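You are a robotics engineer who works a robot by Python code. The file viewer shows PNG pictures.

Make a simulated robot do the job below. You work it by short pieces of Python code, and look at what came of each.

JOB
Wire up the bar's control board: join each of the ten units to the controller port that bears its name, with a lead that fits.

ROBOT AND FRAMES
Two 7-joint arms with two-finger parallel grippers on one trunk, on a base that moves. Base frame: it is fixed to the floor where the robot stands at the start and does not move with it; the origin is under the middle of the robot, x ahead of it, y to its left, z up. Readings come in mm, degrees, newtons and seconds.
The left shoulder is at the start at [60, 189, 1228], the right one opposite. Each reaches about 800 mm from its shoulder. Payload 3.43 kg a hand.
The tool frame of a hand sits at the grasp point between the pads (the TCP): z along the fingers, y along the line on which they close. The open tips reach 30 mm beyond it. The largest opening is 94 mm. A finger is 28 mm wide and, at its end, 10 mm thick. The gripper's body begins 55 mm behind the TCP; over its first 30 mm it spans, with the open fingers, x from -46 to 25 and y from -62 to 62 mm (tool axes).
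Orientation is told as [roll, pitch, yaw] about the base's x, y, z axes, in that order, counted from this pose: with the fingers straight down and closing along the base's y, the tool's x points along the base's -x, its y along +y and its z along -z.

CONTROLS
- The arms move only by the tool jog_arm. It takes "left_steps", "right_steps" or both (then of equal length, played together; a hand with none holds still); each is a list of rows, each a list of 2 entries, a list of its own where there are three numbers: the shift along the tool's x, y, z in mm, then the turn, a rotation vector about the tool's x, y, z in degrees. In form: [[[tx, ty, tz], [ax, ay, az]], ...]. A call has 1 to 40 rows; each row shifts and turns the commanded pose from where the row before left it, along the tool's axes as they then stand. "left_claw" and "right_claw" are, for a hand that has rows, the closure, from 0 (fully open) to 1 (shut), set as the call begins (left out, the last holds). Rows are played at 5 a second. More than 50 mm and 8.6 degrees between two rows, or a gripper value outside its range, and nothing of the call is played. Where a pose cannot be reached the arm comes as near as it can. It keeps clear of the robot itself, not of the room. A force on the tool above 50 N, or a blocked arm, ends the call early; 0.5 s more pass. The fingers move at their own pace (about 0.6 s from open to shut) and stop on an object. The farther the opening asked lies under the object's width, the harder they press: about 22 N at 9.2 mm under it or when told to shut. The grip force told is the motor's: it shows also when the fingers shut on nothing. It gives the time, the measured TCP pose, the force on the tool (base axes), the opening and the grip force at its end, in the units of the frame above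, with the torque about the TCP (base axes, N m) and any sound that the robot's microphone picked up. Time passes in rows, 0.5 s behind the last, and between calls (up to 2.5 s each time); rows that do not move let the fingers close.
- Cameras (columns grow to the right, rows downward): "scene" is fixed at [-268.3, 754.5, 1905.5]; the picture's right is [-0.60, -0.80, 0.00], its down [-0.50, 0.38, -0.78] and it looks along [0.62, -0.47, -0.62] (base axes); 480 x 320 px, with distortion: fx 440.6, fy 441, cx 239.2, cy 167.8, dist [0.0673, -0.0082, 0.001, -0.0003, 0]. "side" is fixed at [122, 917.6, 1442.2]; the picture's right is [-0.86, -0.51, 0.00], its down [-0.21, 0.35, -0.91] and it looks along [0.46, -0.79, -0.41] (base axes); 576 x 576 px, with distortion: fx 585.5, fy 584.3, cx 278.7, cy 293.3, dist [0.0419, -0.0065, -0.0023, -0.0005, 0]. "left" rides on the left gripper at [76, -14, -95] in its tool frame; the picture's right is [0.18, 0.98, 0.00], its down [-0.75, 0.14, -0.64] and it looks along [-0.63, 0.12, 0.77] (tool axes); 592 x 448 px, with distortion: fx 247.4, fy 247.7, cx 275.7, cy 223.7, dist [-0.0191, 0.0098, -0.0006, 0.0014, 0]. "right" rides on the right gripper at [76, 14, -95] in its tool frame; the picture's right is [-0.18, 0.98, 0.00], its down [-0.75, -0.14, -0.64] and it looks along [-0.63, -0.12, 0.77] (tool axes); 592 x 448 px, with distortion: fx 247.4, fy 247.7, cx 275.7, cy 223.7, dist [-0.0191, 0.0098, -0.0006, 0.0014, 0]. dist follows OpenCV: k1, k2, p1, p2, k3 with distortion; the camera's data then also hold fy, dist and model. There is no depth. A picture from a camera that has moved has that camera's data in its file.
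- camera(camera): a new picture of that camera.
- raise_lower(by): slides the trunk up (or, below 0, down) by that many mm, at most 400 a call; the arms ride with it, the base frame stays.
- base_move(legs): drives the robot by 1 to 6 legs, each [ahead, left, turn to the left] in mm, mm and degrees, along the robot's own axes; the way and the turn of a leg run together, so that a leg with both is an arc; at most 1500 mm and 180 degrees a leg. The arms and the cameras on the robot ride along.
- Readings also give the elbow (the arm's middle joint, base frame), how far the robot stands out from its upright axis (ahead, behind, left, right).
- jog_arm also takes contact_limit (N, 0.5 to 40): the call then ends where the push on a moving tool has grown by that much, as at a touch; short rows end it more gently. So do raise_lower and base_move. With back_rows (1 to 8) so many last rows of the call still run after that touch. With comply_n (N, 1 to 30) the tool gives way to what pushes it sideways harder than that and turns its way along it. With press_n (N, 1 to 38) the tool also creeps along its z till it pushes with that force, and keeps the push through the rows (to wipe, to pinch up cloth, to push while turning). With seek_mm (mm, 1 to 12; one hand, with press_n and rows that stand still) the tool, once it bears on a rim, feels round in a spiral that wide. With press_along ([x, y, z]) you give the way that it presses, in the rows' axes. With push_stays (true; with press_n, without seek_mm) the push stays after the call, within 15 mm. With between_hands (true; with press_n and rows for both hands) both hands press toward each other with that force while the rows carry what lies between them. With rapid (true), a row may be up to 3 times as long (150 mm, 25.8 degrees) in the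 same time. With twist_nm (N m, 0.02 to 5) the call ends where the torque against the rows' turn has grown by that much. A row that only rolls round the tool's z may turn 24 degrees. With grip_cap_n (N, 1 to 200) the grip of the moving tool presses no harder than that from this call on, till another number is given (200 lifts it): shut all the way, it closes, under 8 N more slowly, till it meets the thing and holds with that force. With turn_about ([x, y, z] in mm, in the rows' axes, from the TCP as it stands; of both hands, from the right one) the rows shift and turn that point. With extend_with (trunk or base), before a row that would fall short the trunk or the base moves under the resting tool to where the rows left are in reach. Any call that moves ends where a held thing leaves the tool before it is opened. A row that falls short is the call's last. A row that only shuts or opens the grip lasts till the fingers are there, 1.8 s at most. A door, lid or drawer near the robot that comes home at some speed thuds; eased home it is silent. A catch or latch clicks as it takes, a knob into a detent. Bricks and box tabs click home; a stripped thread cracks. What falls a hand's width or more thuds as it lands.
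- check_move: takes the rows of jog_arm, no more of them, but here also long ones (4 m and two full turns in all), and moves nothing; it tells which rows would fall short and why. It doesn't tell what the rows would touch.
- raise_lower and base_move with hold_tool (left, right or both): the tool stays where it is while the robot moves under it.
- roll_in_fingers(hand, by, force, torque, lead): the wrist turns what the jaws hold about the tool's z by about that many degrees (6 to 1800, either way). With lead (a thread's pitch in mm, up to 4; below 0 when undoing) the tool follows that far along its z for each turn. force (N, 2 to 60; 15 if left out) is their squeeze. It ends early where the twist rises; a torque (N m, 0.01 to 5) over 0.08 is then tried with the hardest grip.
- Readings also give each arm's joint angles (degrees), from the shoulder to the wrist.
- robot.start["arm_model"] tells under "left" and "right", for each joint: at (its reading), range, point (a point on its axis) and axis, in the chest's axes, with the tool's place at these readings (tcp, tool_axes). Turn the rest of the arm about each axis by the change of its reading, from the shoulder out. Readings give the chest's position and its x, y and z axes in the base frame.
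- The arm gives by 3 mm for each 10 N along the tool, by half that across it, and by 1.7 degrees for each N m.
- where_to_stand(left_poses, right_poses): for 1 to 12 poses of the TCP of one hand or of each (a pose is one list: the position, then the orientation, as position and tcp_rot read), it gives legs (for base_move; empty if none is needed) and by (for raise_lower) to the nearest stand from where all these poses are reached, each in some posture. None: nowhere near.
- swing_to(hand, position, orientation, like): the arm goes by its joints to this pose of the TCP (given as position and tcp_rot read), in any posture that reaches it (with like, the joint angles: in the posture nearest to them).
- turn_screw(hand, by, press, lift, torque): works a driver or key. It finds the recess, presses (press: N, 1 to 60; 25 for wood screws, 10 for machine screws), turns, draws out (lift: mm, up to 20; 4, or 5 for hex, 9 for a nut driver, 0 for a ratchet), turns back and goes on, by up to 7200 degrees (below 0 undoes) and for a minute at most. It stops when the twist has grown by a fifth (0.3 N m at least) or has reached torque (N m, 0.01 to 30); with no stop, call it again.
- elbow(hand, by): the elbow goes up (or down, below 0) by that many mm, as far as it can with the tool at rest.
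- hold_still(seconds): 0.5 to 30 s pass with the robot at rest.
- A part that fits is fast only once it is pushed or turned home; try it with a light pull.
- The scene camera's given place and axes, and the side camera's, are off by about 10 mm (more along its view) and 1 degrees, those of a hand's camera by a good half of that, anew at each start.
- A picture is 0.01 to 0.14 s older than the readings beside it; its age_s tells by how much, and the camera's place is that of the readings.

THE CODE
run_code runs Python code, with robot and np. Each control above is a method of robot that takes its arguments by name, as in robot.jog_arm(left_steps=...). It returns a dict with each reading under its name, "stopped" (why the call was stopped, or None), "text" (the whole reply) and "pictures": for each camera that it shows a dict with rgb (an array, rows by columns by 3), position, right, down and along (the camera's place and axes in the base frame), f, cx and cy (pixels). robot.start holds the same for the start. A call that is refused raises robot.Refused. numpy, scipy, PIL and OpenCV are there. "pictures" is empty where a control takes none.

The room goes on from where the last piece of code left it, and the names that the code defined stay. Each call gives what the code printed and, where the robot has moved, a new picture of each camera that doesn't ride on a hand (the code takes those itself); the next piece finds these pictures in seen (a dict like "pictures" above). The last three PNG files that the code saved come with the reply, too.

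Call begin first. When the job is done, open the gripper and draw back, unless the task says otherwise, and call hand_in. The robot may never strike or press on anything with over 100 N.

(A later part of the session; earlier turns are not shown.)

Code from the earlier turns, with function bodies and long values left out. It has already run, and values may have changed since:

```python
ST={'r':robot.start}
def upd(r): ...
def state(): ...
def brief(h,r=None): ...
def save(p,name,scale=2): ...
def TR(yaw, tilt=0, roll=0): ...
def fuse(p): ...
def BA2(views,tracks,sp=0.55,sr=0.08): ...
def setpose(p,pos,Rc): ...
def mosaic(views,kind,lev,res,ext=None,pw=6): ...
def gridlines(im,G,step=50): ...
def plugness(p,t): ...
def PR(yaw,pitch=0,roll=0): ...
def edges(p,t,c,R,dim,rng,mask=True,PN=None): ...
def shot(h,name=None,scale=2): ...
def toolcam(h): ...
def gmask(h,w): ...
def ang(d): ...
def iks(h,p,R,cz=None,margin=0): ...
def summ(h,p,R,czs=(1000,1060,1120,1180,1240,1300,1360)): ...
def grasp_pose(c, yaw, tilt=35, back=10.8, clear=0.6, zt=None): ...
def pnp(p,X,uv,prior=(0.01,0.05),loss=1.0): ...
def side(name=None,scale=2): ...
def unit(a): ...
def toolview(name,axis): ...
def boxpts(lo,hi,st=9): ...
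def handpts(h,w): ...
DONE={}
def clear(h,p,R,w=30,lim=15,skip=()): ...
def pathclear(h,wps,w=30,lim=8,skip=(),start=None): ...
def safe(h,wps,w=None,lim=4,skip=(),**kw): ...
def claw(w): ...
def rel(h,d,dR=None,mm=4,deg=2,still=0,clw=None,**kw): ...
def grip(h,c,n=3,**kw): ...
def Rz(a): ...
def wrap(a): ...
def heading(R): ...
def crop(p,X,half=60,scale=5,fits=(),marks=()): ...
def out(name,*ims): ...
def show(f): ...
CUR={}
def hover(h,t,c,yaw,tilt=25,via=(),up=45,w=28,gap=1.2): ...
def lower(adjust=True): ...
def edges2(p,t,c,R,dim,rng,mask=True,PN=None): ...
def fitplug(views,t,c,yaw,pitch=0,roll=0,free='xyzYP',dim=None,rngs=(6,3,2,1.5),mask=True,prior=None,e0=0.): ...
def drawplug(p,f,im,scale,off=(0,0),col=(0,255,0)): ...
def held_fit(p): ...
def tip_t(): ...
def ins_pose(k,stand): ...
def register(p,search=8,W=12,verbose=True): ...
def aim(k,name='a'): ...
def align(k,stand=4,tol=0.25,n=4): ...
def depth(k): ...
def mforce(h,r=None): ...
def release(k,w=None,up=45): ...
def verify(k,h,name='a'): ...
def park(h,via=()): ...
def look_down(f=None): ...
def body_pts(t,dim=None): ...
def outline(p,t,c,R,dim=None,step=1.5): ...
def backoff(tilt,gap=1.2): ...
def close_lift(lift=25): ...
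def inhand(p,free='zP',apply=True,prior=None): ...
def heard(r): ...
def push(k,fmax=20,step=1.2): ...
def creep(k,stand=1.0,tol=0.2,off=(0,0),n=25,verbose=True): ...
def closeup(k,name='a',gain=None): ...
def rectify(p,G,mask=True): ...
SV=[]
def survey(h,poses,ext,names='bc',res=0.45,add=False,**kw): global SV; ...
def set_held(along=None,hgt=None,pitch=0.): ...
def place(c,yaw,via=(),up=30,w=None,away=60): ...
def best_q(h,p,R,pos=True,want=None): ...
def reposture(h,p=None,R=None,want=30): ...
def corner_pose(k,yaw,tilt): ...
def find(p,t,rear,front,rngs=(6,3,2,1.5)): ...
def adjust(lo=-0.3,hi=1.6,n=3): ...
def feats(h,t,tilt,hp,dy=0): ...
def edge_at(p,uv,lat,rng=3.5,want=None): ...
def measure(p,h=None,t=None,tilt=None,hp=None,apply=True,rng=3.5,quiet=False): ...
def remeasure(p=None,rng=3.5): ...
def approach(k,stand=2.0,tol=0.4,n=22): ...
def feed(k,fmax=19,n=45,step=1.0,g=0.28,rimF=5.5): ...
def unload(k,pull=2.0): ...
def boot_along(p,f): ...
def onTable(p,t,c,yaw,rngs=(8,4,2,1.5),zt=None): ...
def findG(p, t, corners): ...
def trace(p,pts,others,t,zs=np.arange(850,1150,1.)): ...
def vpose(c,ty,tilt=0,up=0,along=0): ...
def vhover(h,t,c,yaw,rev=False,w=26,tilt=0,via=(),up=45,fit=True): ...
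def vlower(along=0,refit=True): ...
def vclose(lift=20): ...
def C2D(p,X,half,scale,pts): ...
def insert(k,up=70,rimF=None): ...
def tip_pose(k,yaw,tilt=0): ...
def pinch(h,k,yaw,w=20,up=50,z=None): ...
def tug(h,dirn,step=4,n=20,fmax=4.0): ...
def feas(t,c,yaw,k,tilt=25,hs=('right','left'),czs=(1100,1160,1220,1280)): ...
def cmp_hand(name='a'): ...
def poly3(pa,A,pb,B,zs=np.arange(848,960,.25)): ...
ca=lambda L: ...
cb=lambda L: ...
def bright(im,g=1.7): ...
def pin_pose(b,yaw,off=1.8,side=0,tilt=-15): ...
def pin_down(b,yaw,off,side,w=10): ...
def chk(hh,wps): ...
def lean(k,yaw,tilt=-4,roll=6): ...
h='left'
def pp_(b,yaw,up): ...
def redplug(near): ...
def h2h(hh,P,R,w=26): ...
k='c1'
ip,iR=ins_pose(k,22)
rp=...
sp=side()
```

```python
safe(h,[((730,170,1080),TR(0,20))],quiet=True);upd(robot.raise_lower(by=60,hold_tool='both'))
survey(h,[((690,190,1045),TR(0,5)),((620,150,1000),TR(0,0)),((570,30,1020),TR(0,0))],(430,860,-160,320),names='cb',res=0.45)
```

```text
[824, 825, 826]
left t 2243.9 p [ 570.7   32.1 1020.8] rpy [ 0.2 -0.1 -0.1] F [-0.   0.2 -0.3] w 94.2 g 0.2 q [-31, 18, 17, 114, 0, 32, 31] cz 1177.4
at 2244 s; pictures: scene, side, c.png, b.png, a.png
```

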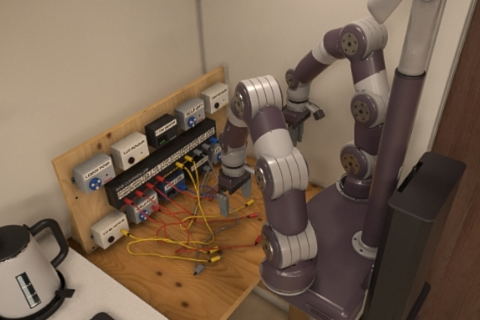

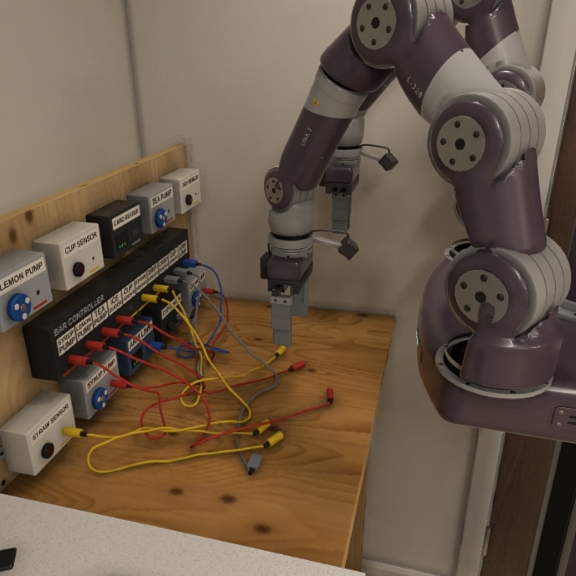

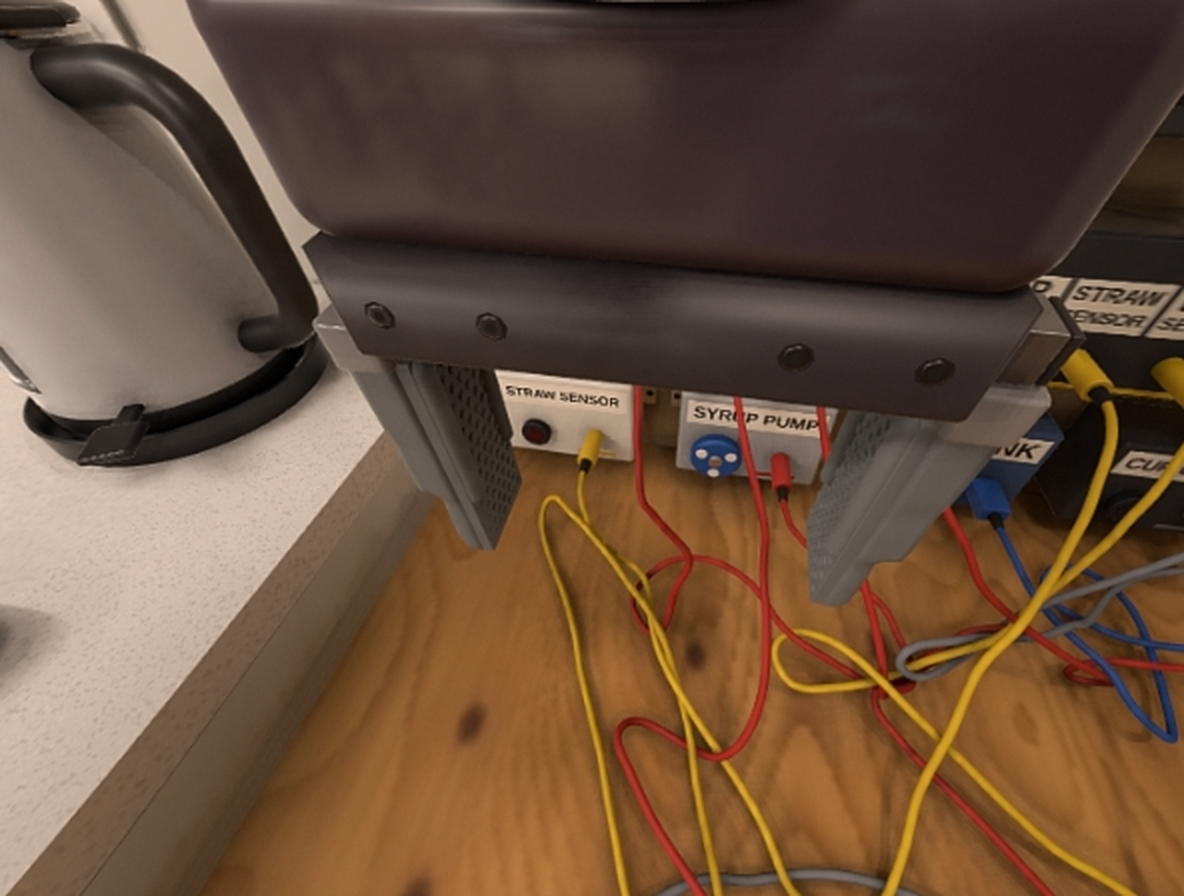

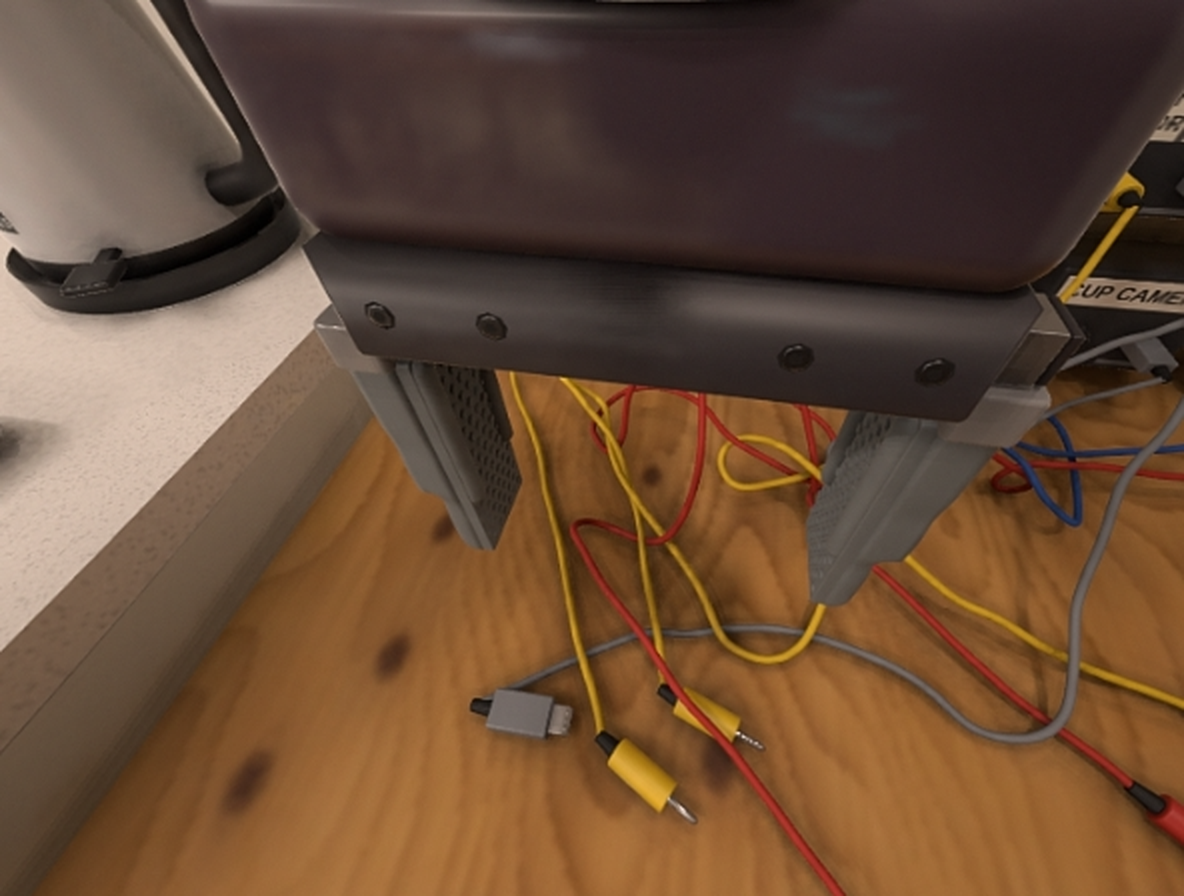

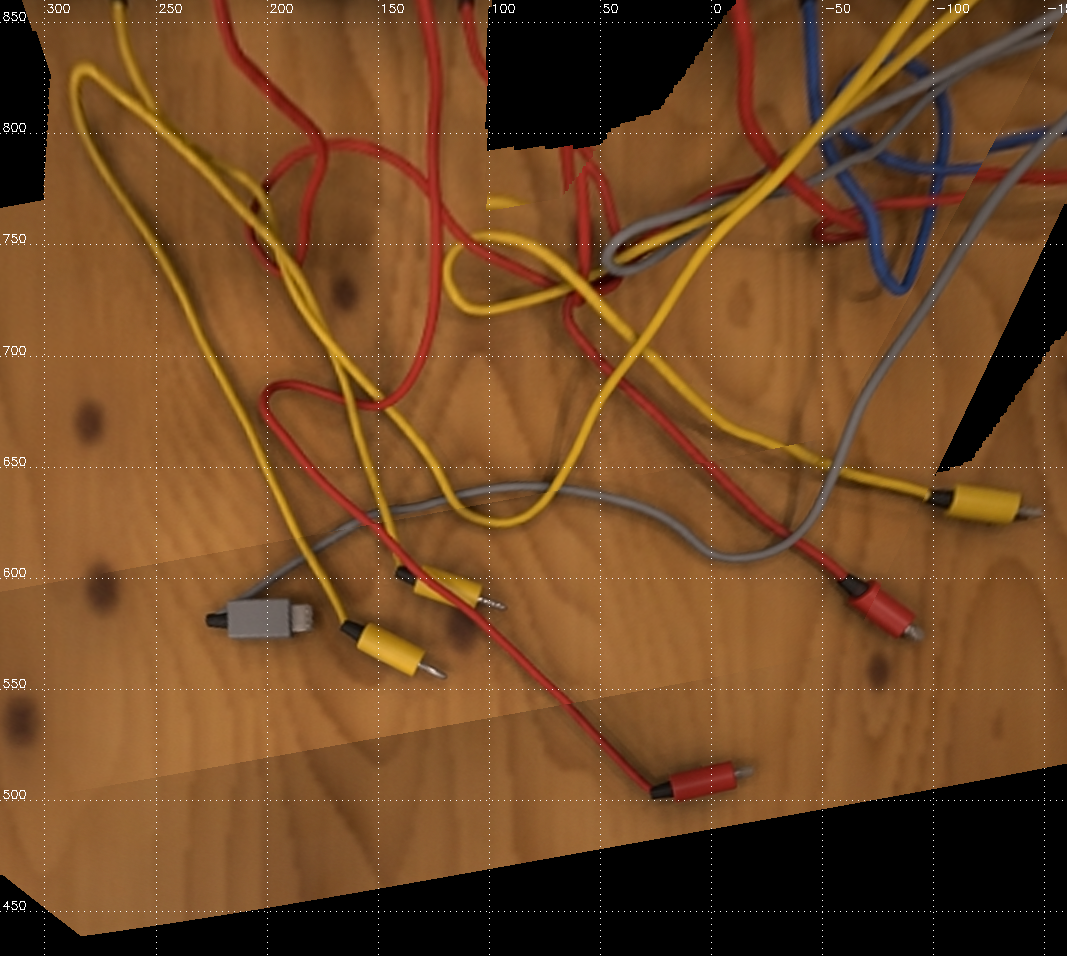

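```python
p=SV[2];raf=onTable(p,'R',(510,3),-78);print(show(raf));feas('R',raf['c'],raf['yaw'],'t0',hs=('left',),czs=(1160,1220,1280,1340));CUR['name']='RAf'
f=hover(h,'R',raf['c'],raf['yaw'],25,via=[((540,30,1000),TR(-50,15))],w=22,up=45)
```

```text
c [508.1   4.  856.2] yaw -77.1 pitch 0.0 rms 0.47 n [(826, 0.95)]
left grasp  | 1160: q6 19..35 q5 116 q7 -144 | 1220: q6 21..41 q5 145 q7 160 | 1280: q6 30..45 q5 147 q7 158 | 1340: q6 30..45 q5 147 q7 158 []
left t0  | 1160: q6 42..51 q5 3 q7 -8 | 1220: q6 32..51 q5 4 q7 -8 | 1280: q6 23..48 q5 4 q7 -9 | 1340: q6 15..41 q5 5 q7 -10 [(1.4, 'finger', 'ut0'), (4.0, 'finger', 'disct0')]
clear [(1.1, 'finger', 'table')]
left t 2247.3 p [505.9  16.8 930.2] rpy [  0.2 -25.3 -77.3] F [ 0.5 -0.   0.2] w 22.0 g 0.0 q [-26, -19, 86, 94, 84, 19, -131] cz 1177.9 
c [508.2   2.9 856.2] yaw -77.2 pitch 0.0 rms 0.51 n [(827, 0.86)]
at 2248 s; pictures: scene, side, a.png, b.png
```

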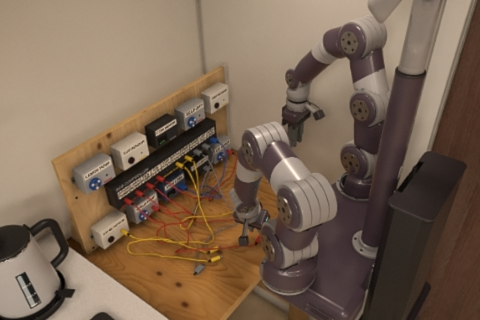

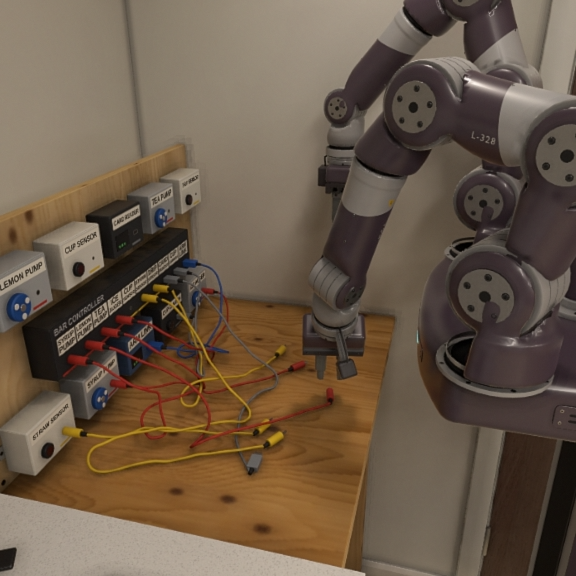

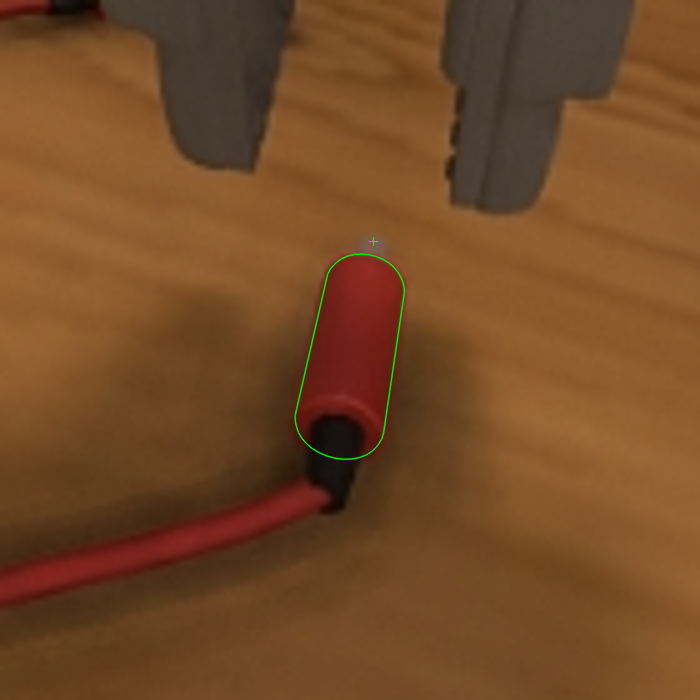

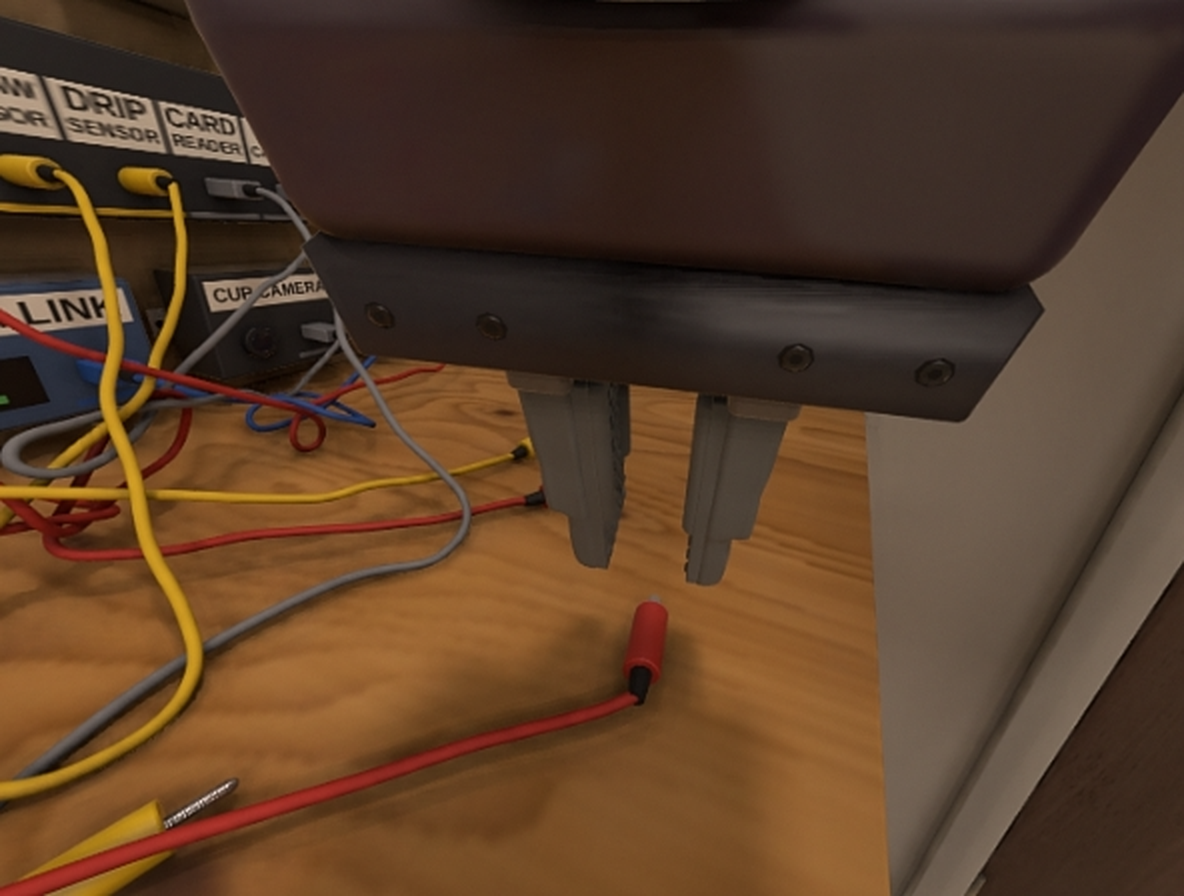

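```python
upd(robot.raise_lower(by=-55,hold_tool='left'));state();brief(h);CUR['pic']=shot(h)
lower();adjust();close_lift(25)
```

```text
left t 2249.7 p [506.4  16.9 929.6] rpy [  0.2 -25.3 -77.3] F [-0.3  0.7  1.2] w 22.0 g 0.1 q [-26, -17, 67, 108, 76, 20, -123] cz 1126.7 
16 up c [508.    2.7 856.2] yaw -76.1 pitch 0.0 rms 0.53 n [(829, 0.85)]
left t 2255.6 p [504.1  13.1 883.6] rpy [ -0.3 -24.7 -77.2] F [ 0.2 -0.1 -0.3] w 22.0 g 0.2 q [-28, -12, 78, 99, 94, 19, -141] cz 1132.6 STOP: stopped in row 10 (left hand): the force on the tool changed by as much as was asked; the commanded pose now lies on the row's line, as far along as the tool got
corner z 0.3
c [507.2   4.5 857.5] yaw -75.5 pitch 0.0 rms 0.55 n [(830, 0.79)]
plug middle from corner: along 10.3 (want 12.8) side 0.9 up 7.0 yaw diff 1.7
corner z -0.3
c [507.2   3.6 856.9] yaw -76.7 pitch 0.0 rms 0.55 n [(831, 0.8)]
plug middle from corner: along 14.8 (want 12.8) side -0.5 up 7.0 yaw diff 0.4
corner z -0.2
c [507.9   3.9 857. ] yaw -75.6 pitch 0.0 rms 0.45 n [(832, 0.79)]
plug middle from corner: along 13.4 (want 12.8) side -0.9 up 7.0 yaw diff 1.6
left t 2264.8 p [505.6  15.4 882.7] rpy [ -0.3 -24.6 -77.1] F [-0.5 -0.1  1.6] w 11.8 g 22.3 q [-27, -12, 78, 98, 93, 19, -140] cz 1132.6 
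left t 2267.5 p [505.3  14.5 907.5] rpy [ -0.3 -24.6 -77.1] F [ 0.5 -0.7  0.2] w 11.8 g 21.8 q [-27, -11, 70, 105, 90, 19, -138] cz 1135.8
at 2268 s; pictures: scene, side, a.png, b.png
```

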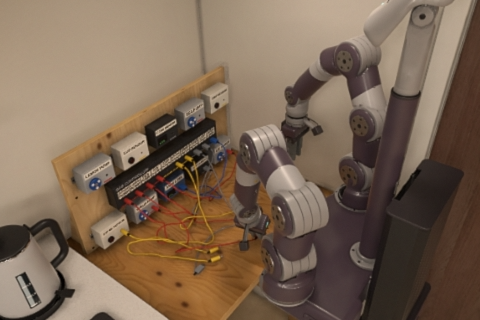

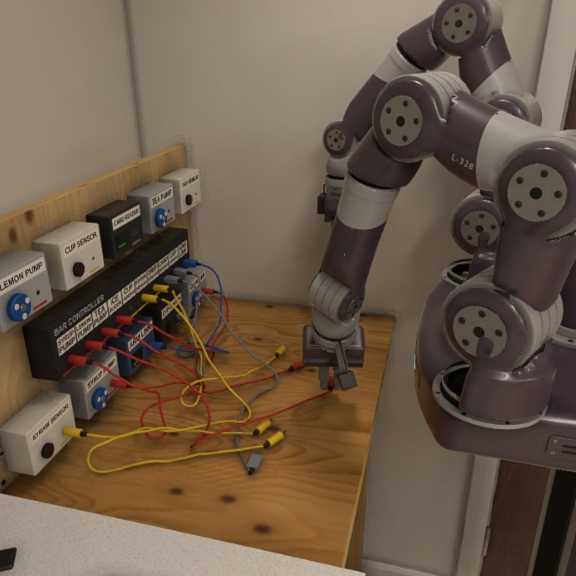

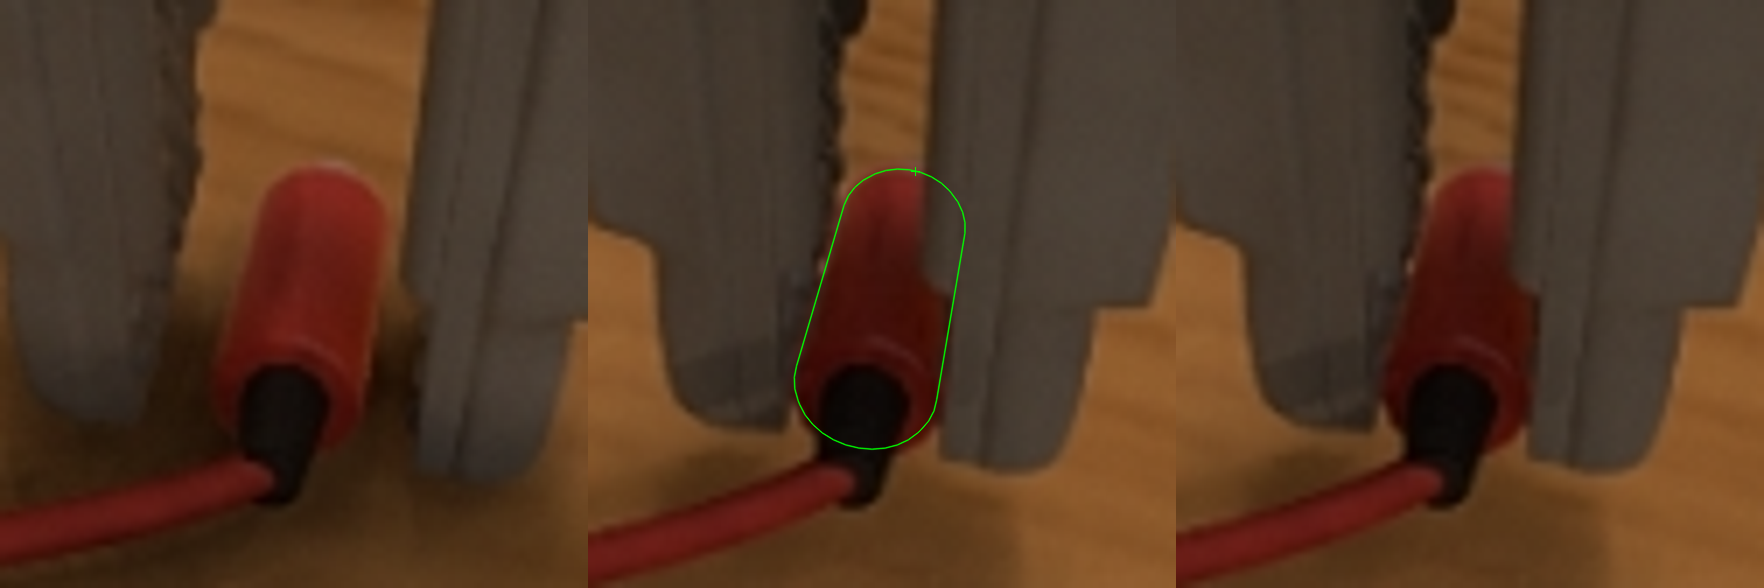

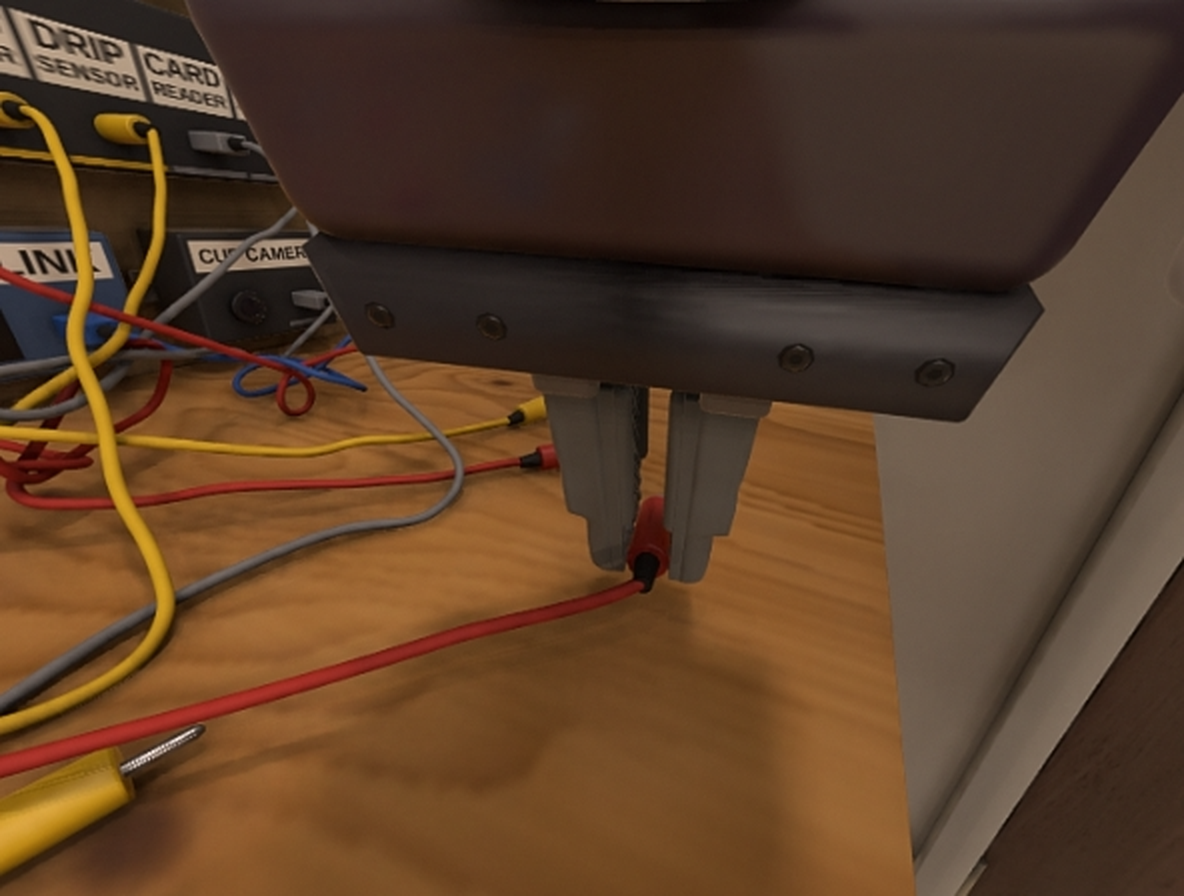

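```python
import inspect
state(); brief('left'); brief('right')
print(DONE, CUR.keys())
p=side(); out('a', p['rgb'])
```

```text
left t 2268.0 p [505.3  14.5 907.5] rpy [ -0.3 -24.6 -77.1] F [0.1 0.1 0.2] w 11.8 g 21.9 q [-27, -11, 70, 105, 90, 19, -138] cz 1135.8 
right t 2268.0 p [ 542.3 -249.7 1047.6] rpy [ 0.1  0.  -0.1] F [-0.3 -0.6  0.2] w 22.2 g 0.0 q [16, -1, 18, 124, 0, 40, -16] cz 1135.8 
{'b0': 'YB1', 'b2': 'BL2', 'b1': 'RB1', 'b3': 'GB2', 'c9': 'BL1', 'c8': 'GB1', 'c0': 'RB2', 'c6': 'YC1', 'c2': 'RD1', 'c3': 'RC4', 'b4': 'RC3', 'c7': 'GAl', 'c5': 'YB2', 'c1': 'RAn'} dict_keys(['h', 't', 'tilt', 'f', 'w', 'gap', 'pic', 'e', 'ct', 'Rt', 'name', 'ref', 'seat', 'hp', 'rev'])
at 2268 s; pictures: scene, side, a.png
```

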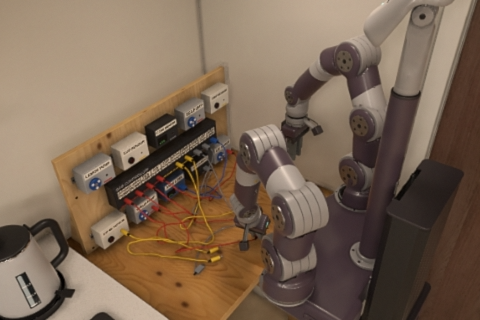

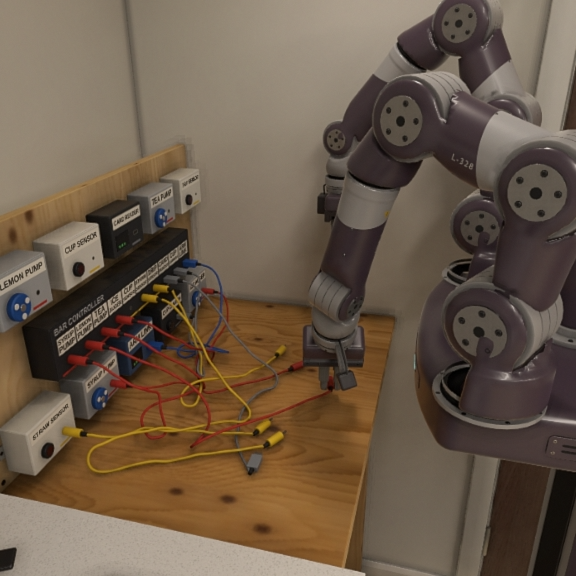

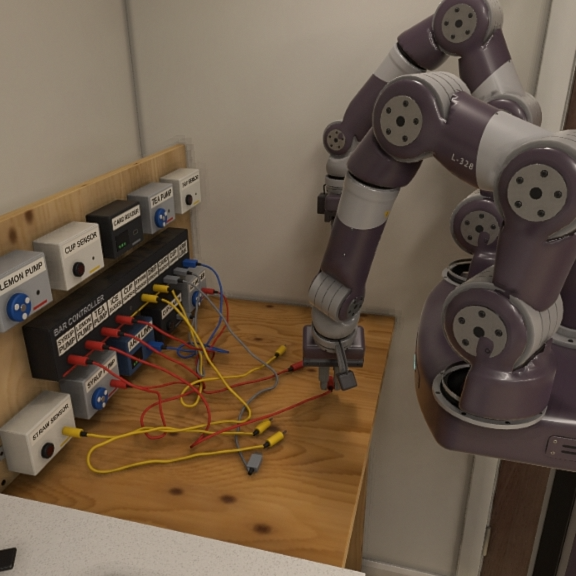

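```python
from PIL import Image
im=Image.fromarray(p['rgb'][200:520,0:400]).resize((1400,1120),Image.LANCZOS); im.save('a.png')
```

```text
at 2268 s; pictures: a.png
```

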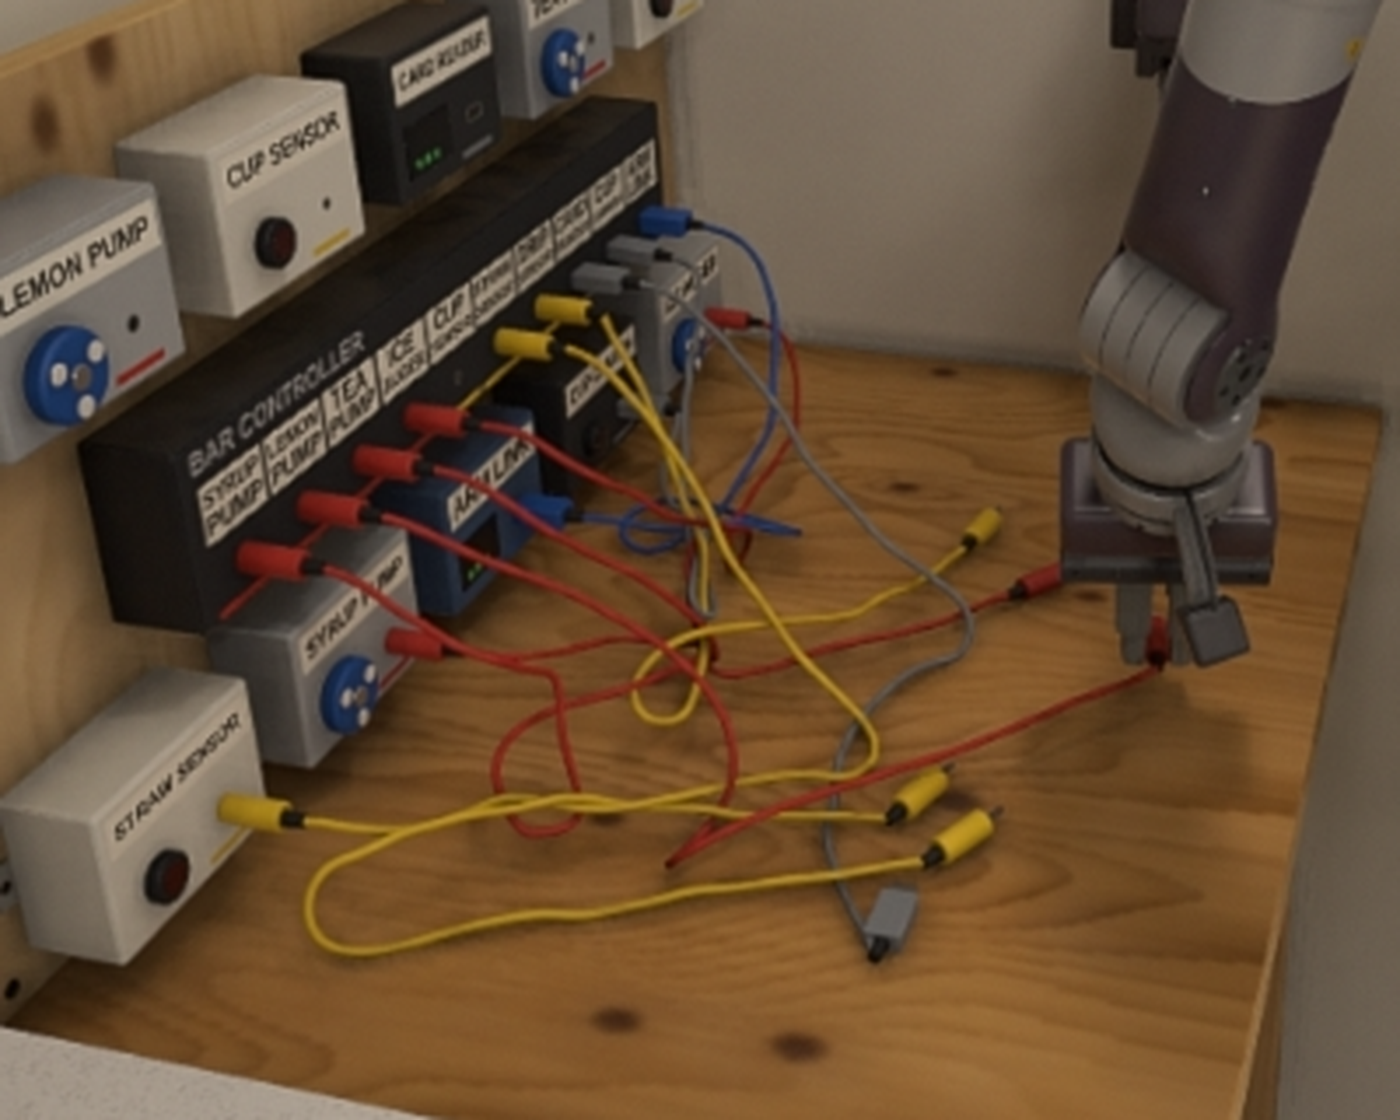

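```python
h='left'
ip,iR=ins_pose('t0',22); print(ip.round(1))
safe(h,[([525,30,930],TR(-72,25))],contact_limit=3)
r=upd(robot.raise_lower(by=65)); brief(h)
safe(h,[([570,90,1040],TR(-45,25)),([640,170,1090],TR(-20,25))],contact_limit=3,mm=20)
print(mforce(h))
p=side(); Image.fromarray(p['rgb'][150:520,0:420]).resize((1260,1110),Image.LANCZOS).save('a.png')
```

```text
[ 798.5  254.  1146.2]
left t 2269.8 p [525.9  31.3 928.7] rpy [  0.2 -25.5 -71.9] F [-0.6 -0.3 -0.3] w 11.8 g 22.1 q [-22, -12, 64, 109, 87, 19, -134] cz 1135.8 
left t 2271.2 p [524.5  31.2 994.9] rpy [  0.2 -25.4 -71.9] F [ 0.1 -0.1  0.1] w 11.8 g 22.1 q [-22, -9, 60, 111, 90, 19, -136] cz 1197.9 
left t 2279.8 p [ 640.   170.  1088.5] rpy [  0.1 -24.8 -19.9] F [ 0.3 -0.3  0.4] w 11.8 g 21.9 q [-1, 16, -2, 137, 57, 9, -73] cz 1199.6 
[ 0.33 -0.3   0.4 ]
at 2280 s; pictures: scene, side, a.png
```

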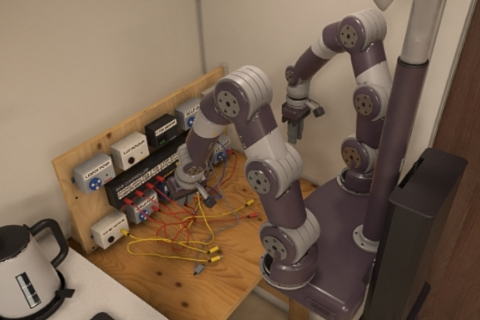

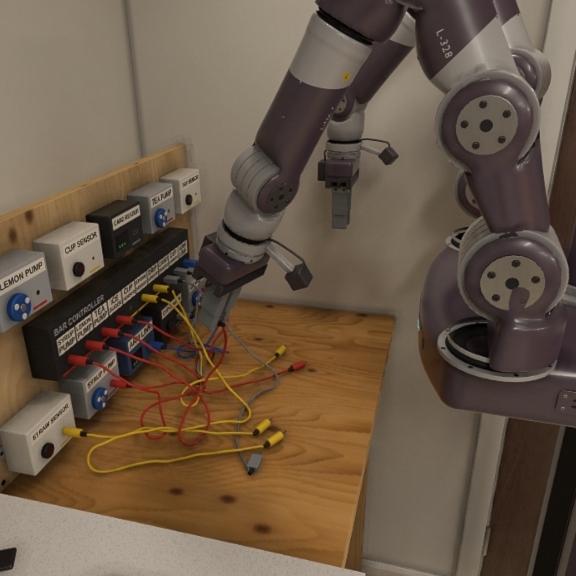

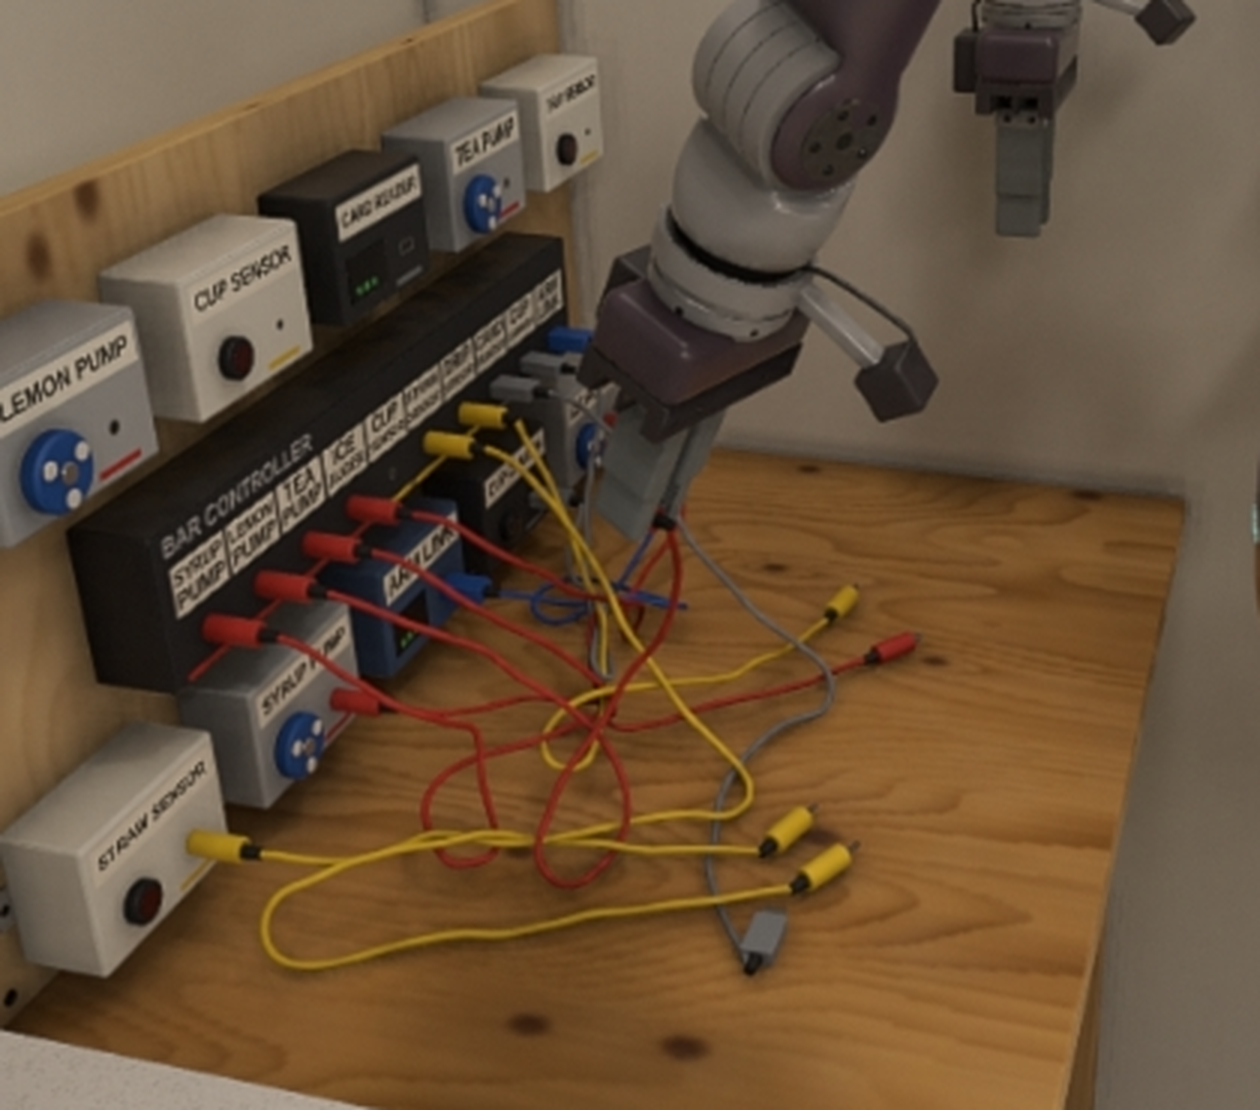

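```python
safe(h,[([720,215,1125],TR(-8,25)),(ip-[25,0,0],iR),(ip,iR)],contact_limit=3,mm=20); state(); aim('t0','c'); cmp_hand(); save(CUR['pic'],'b')
```

```text
left t 2288.0 p [ 801.9  252.5 1146. ] rpy [ -0.2 -25.1  -0.3] F [-0.  -0.4 -0.3] w 11.8 g 22.0 q [7, 38, -15, 101, 6, 31, -11] cz 1199.7 
register n 102 med 0.08 dtcp [-0.46 -0.15  0.64] drot [-0.03 -0.09 -0.09]
socket - tip [19.85  1.05 -0.09] axis yaw -0.3 pitch 0.1
at 2289 s; pictures: scene, side, c.png, a.png, b.png
```

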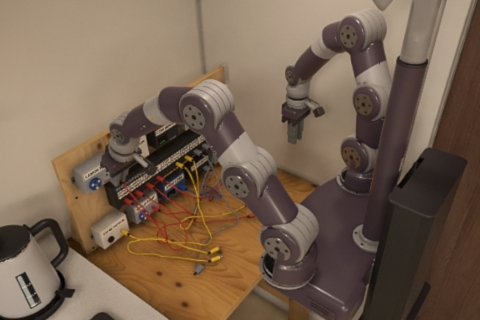

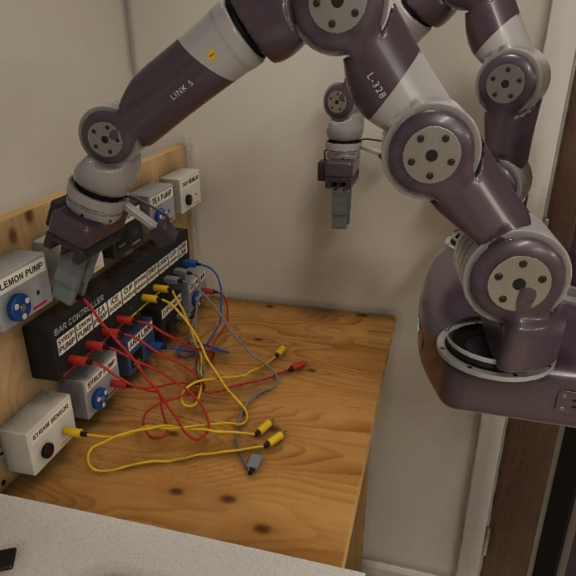

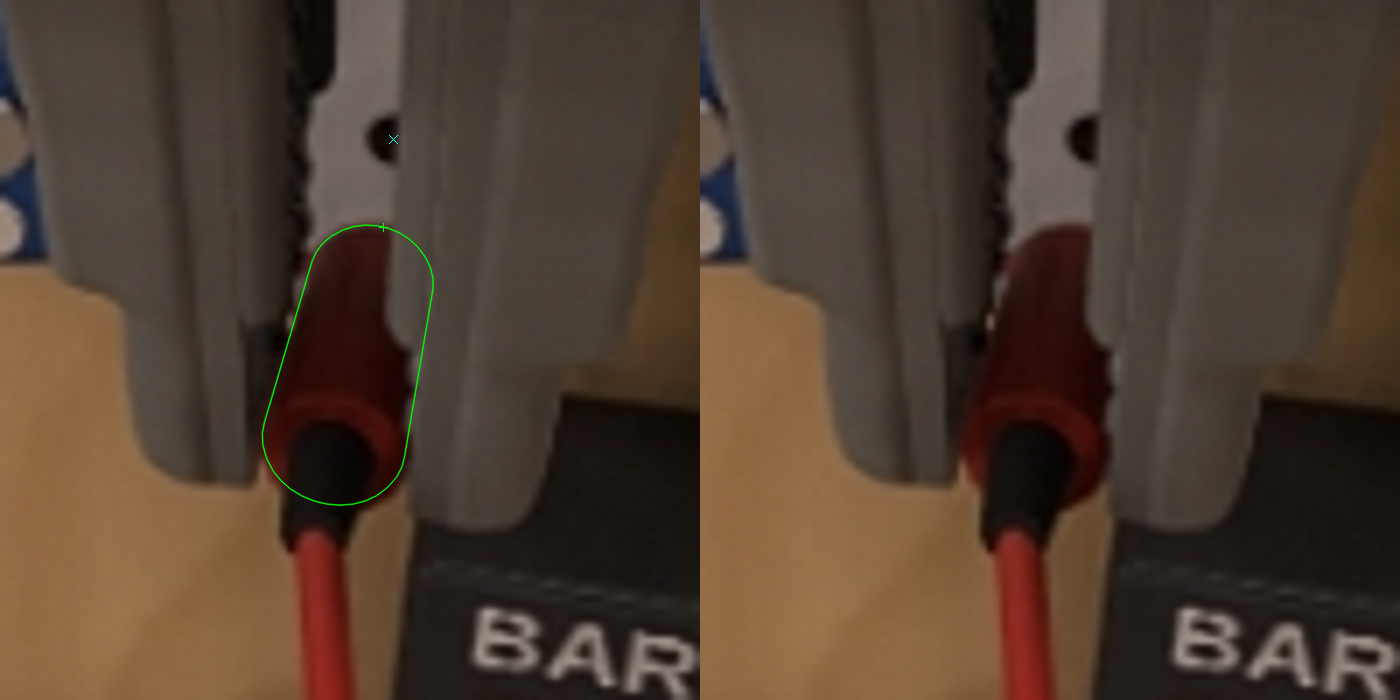

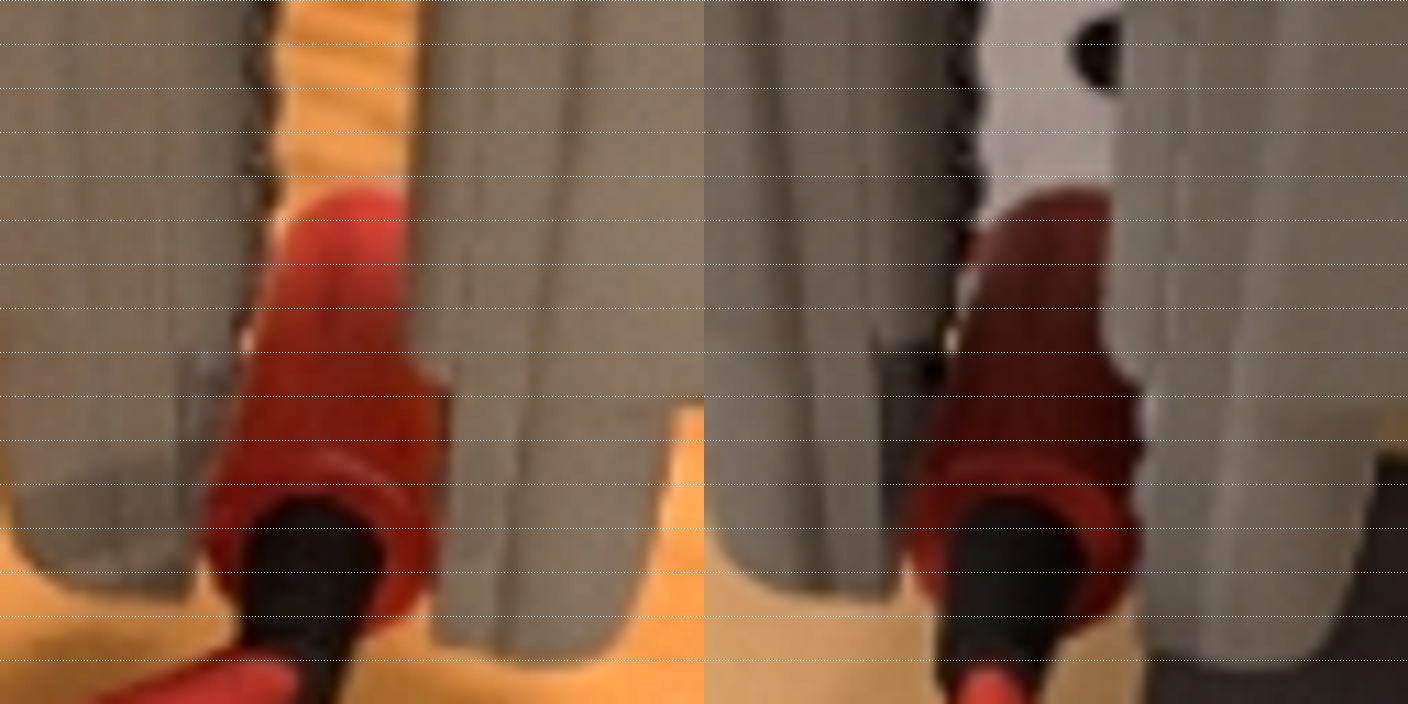

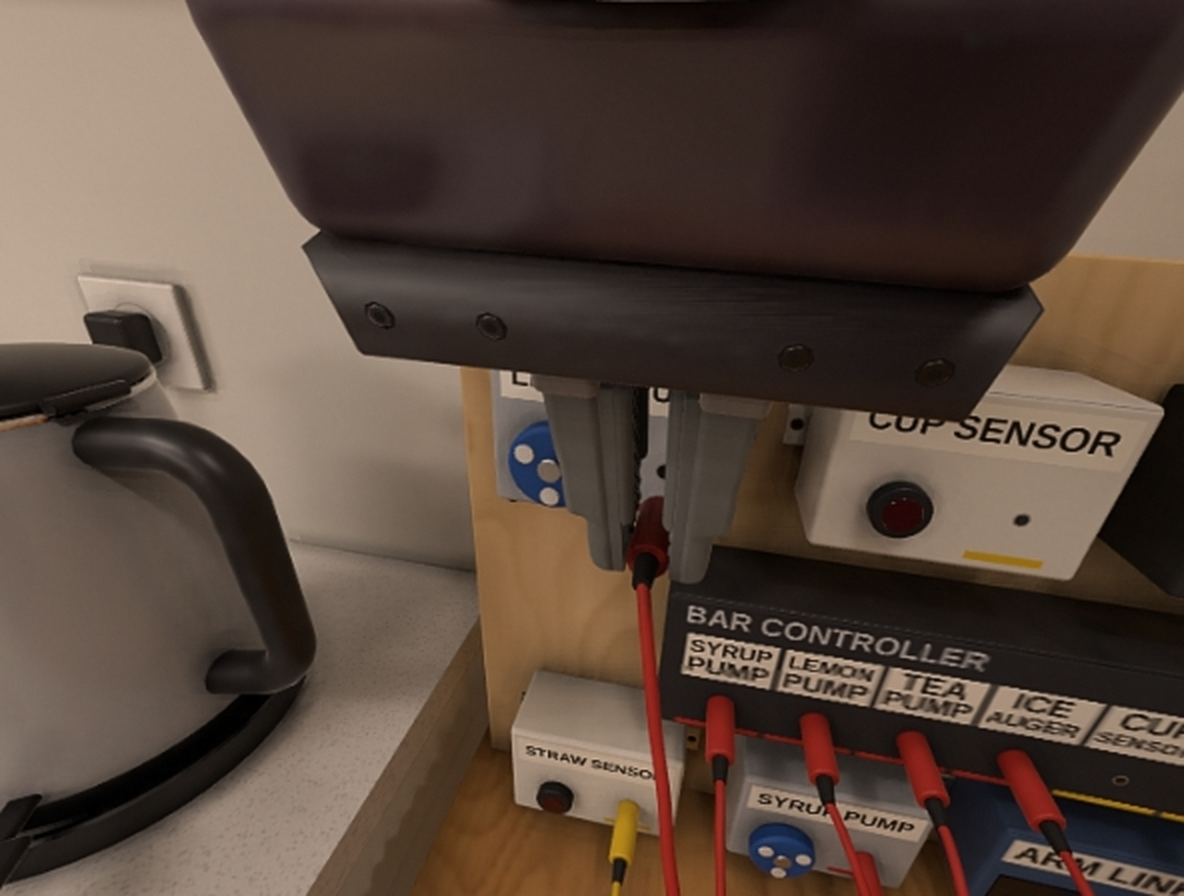

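```python
print(insert('t0',up=50))
```

```text
approach [[19.8, 1.1, -0.1], [8.4, -1.2, -0.7], [6.6, -0.4, -0.6], [5.6, -0.4, -0.5], [3.8, 0.5, -0.5], [2.0, -0.2, 0.4], [2.0, -0.2, 0.5], [3.2, 0.3, 0.5], [1.4, 0.0, -0.8], [1.6, -0.1, -0.8], [1.5, -0.1, -0.7], [1.4, 0.4, 0.7], [1.5, 0.3, 0.6], [1.8, 0.2, -0.5], [1.7, 0.2, -0.4]] rot err 0.4
[0,0,0][-1.7,-0.2,0.4] [0,0,0][-0.3,0.3,0.0] [-1,-2,0][0.1,0.1,0.2] [-2,-1,0][0.9,0.0,0.2] [-4,-1,1][1.9,0.1,0.2] [-4,1,0][2.5,0.0,0.2] [-5,1,-1][3.2,0.0,0.2] [-6,0,1][3.5,0.0,0.2] [-7,-1,1][3.8,0.0,0.2] [-8,0,1][4.2,-0.0,0.2] [-10,0,-1][4.7,0.0,0.2] [-11,0,-1][4.9,-0.0,0.2] [-12,0,0][5.4,-0.0,0.2] [-9,0,1][7.8,-0.0,0.2] [-9,1,1][9.3,-0.1,0.2]SNAP [-10,0,1][9.4,-0.1,0.2] [-13,0,-1][9.5,-0.1,0.2] [-13,0,0][9.5,-0.1,0.2]
['heard: snap']
snap
left t 2316.2 p [ 830.3  253.5 1146.3] rpy [ -0.4 -24.2  -0.3] F [-13.7  -0.7   0.6] w 11.8 g 22.6 q [6, 44, -16, 90, 5, 37, -10] cz 1198.8 
pull test [ 4.  -0.3  0.1] depth [ 9.34 -0.1   0.25] was [ 9.48 -0.07  0.16] []
left t 2323.2 p [ 829.6  253.6 1145.8] rpy [ -0.2 -25.4  -0.3] F [-0.8  0.3 -0.2] w 21.9 g 0.0 q [6, 43, -15, 93, 5, 34, -10] cz 1198.1 
left t 2327.1 p [ 791.4  254.2 1196.4] rpy [ -0.2 -25.3  -0.2] F [-0.1  0.4 -0.1] w 21.9 g 0.0 q [7, 33, -16, 99, 5, 38, -10] cz 1198.1 
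register n 95 med 0.09 dtcp [-0.29 -0.43 -0.19] drot [-0.01 -0.07 -0.07]
seat gap -0.7
True
at 2328 s; pictures: scene, side, c.png, a.png, b.png
```

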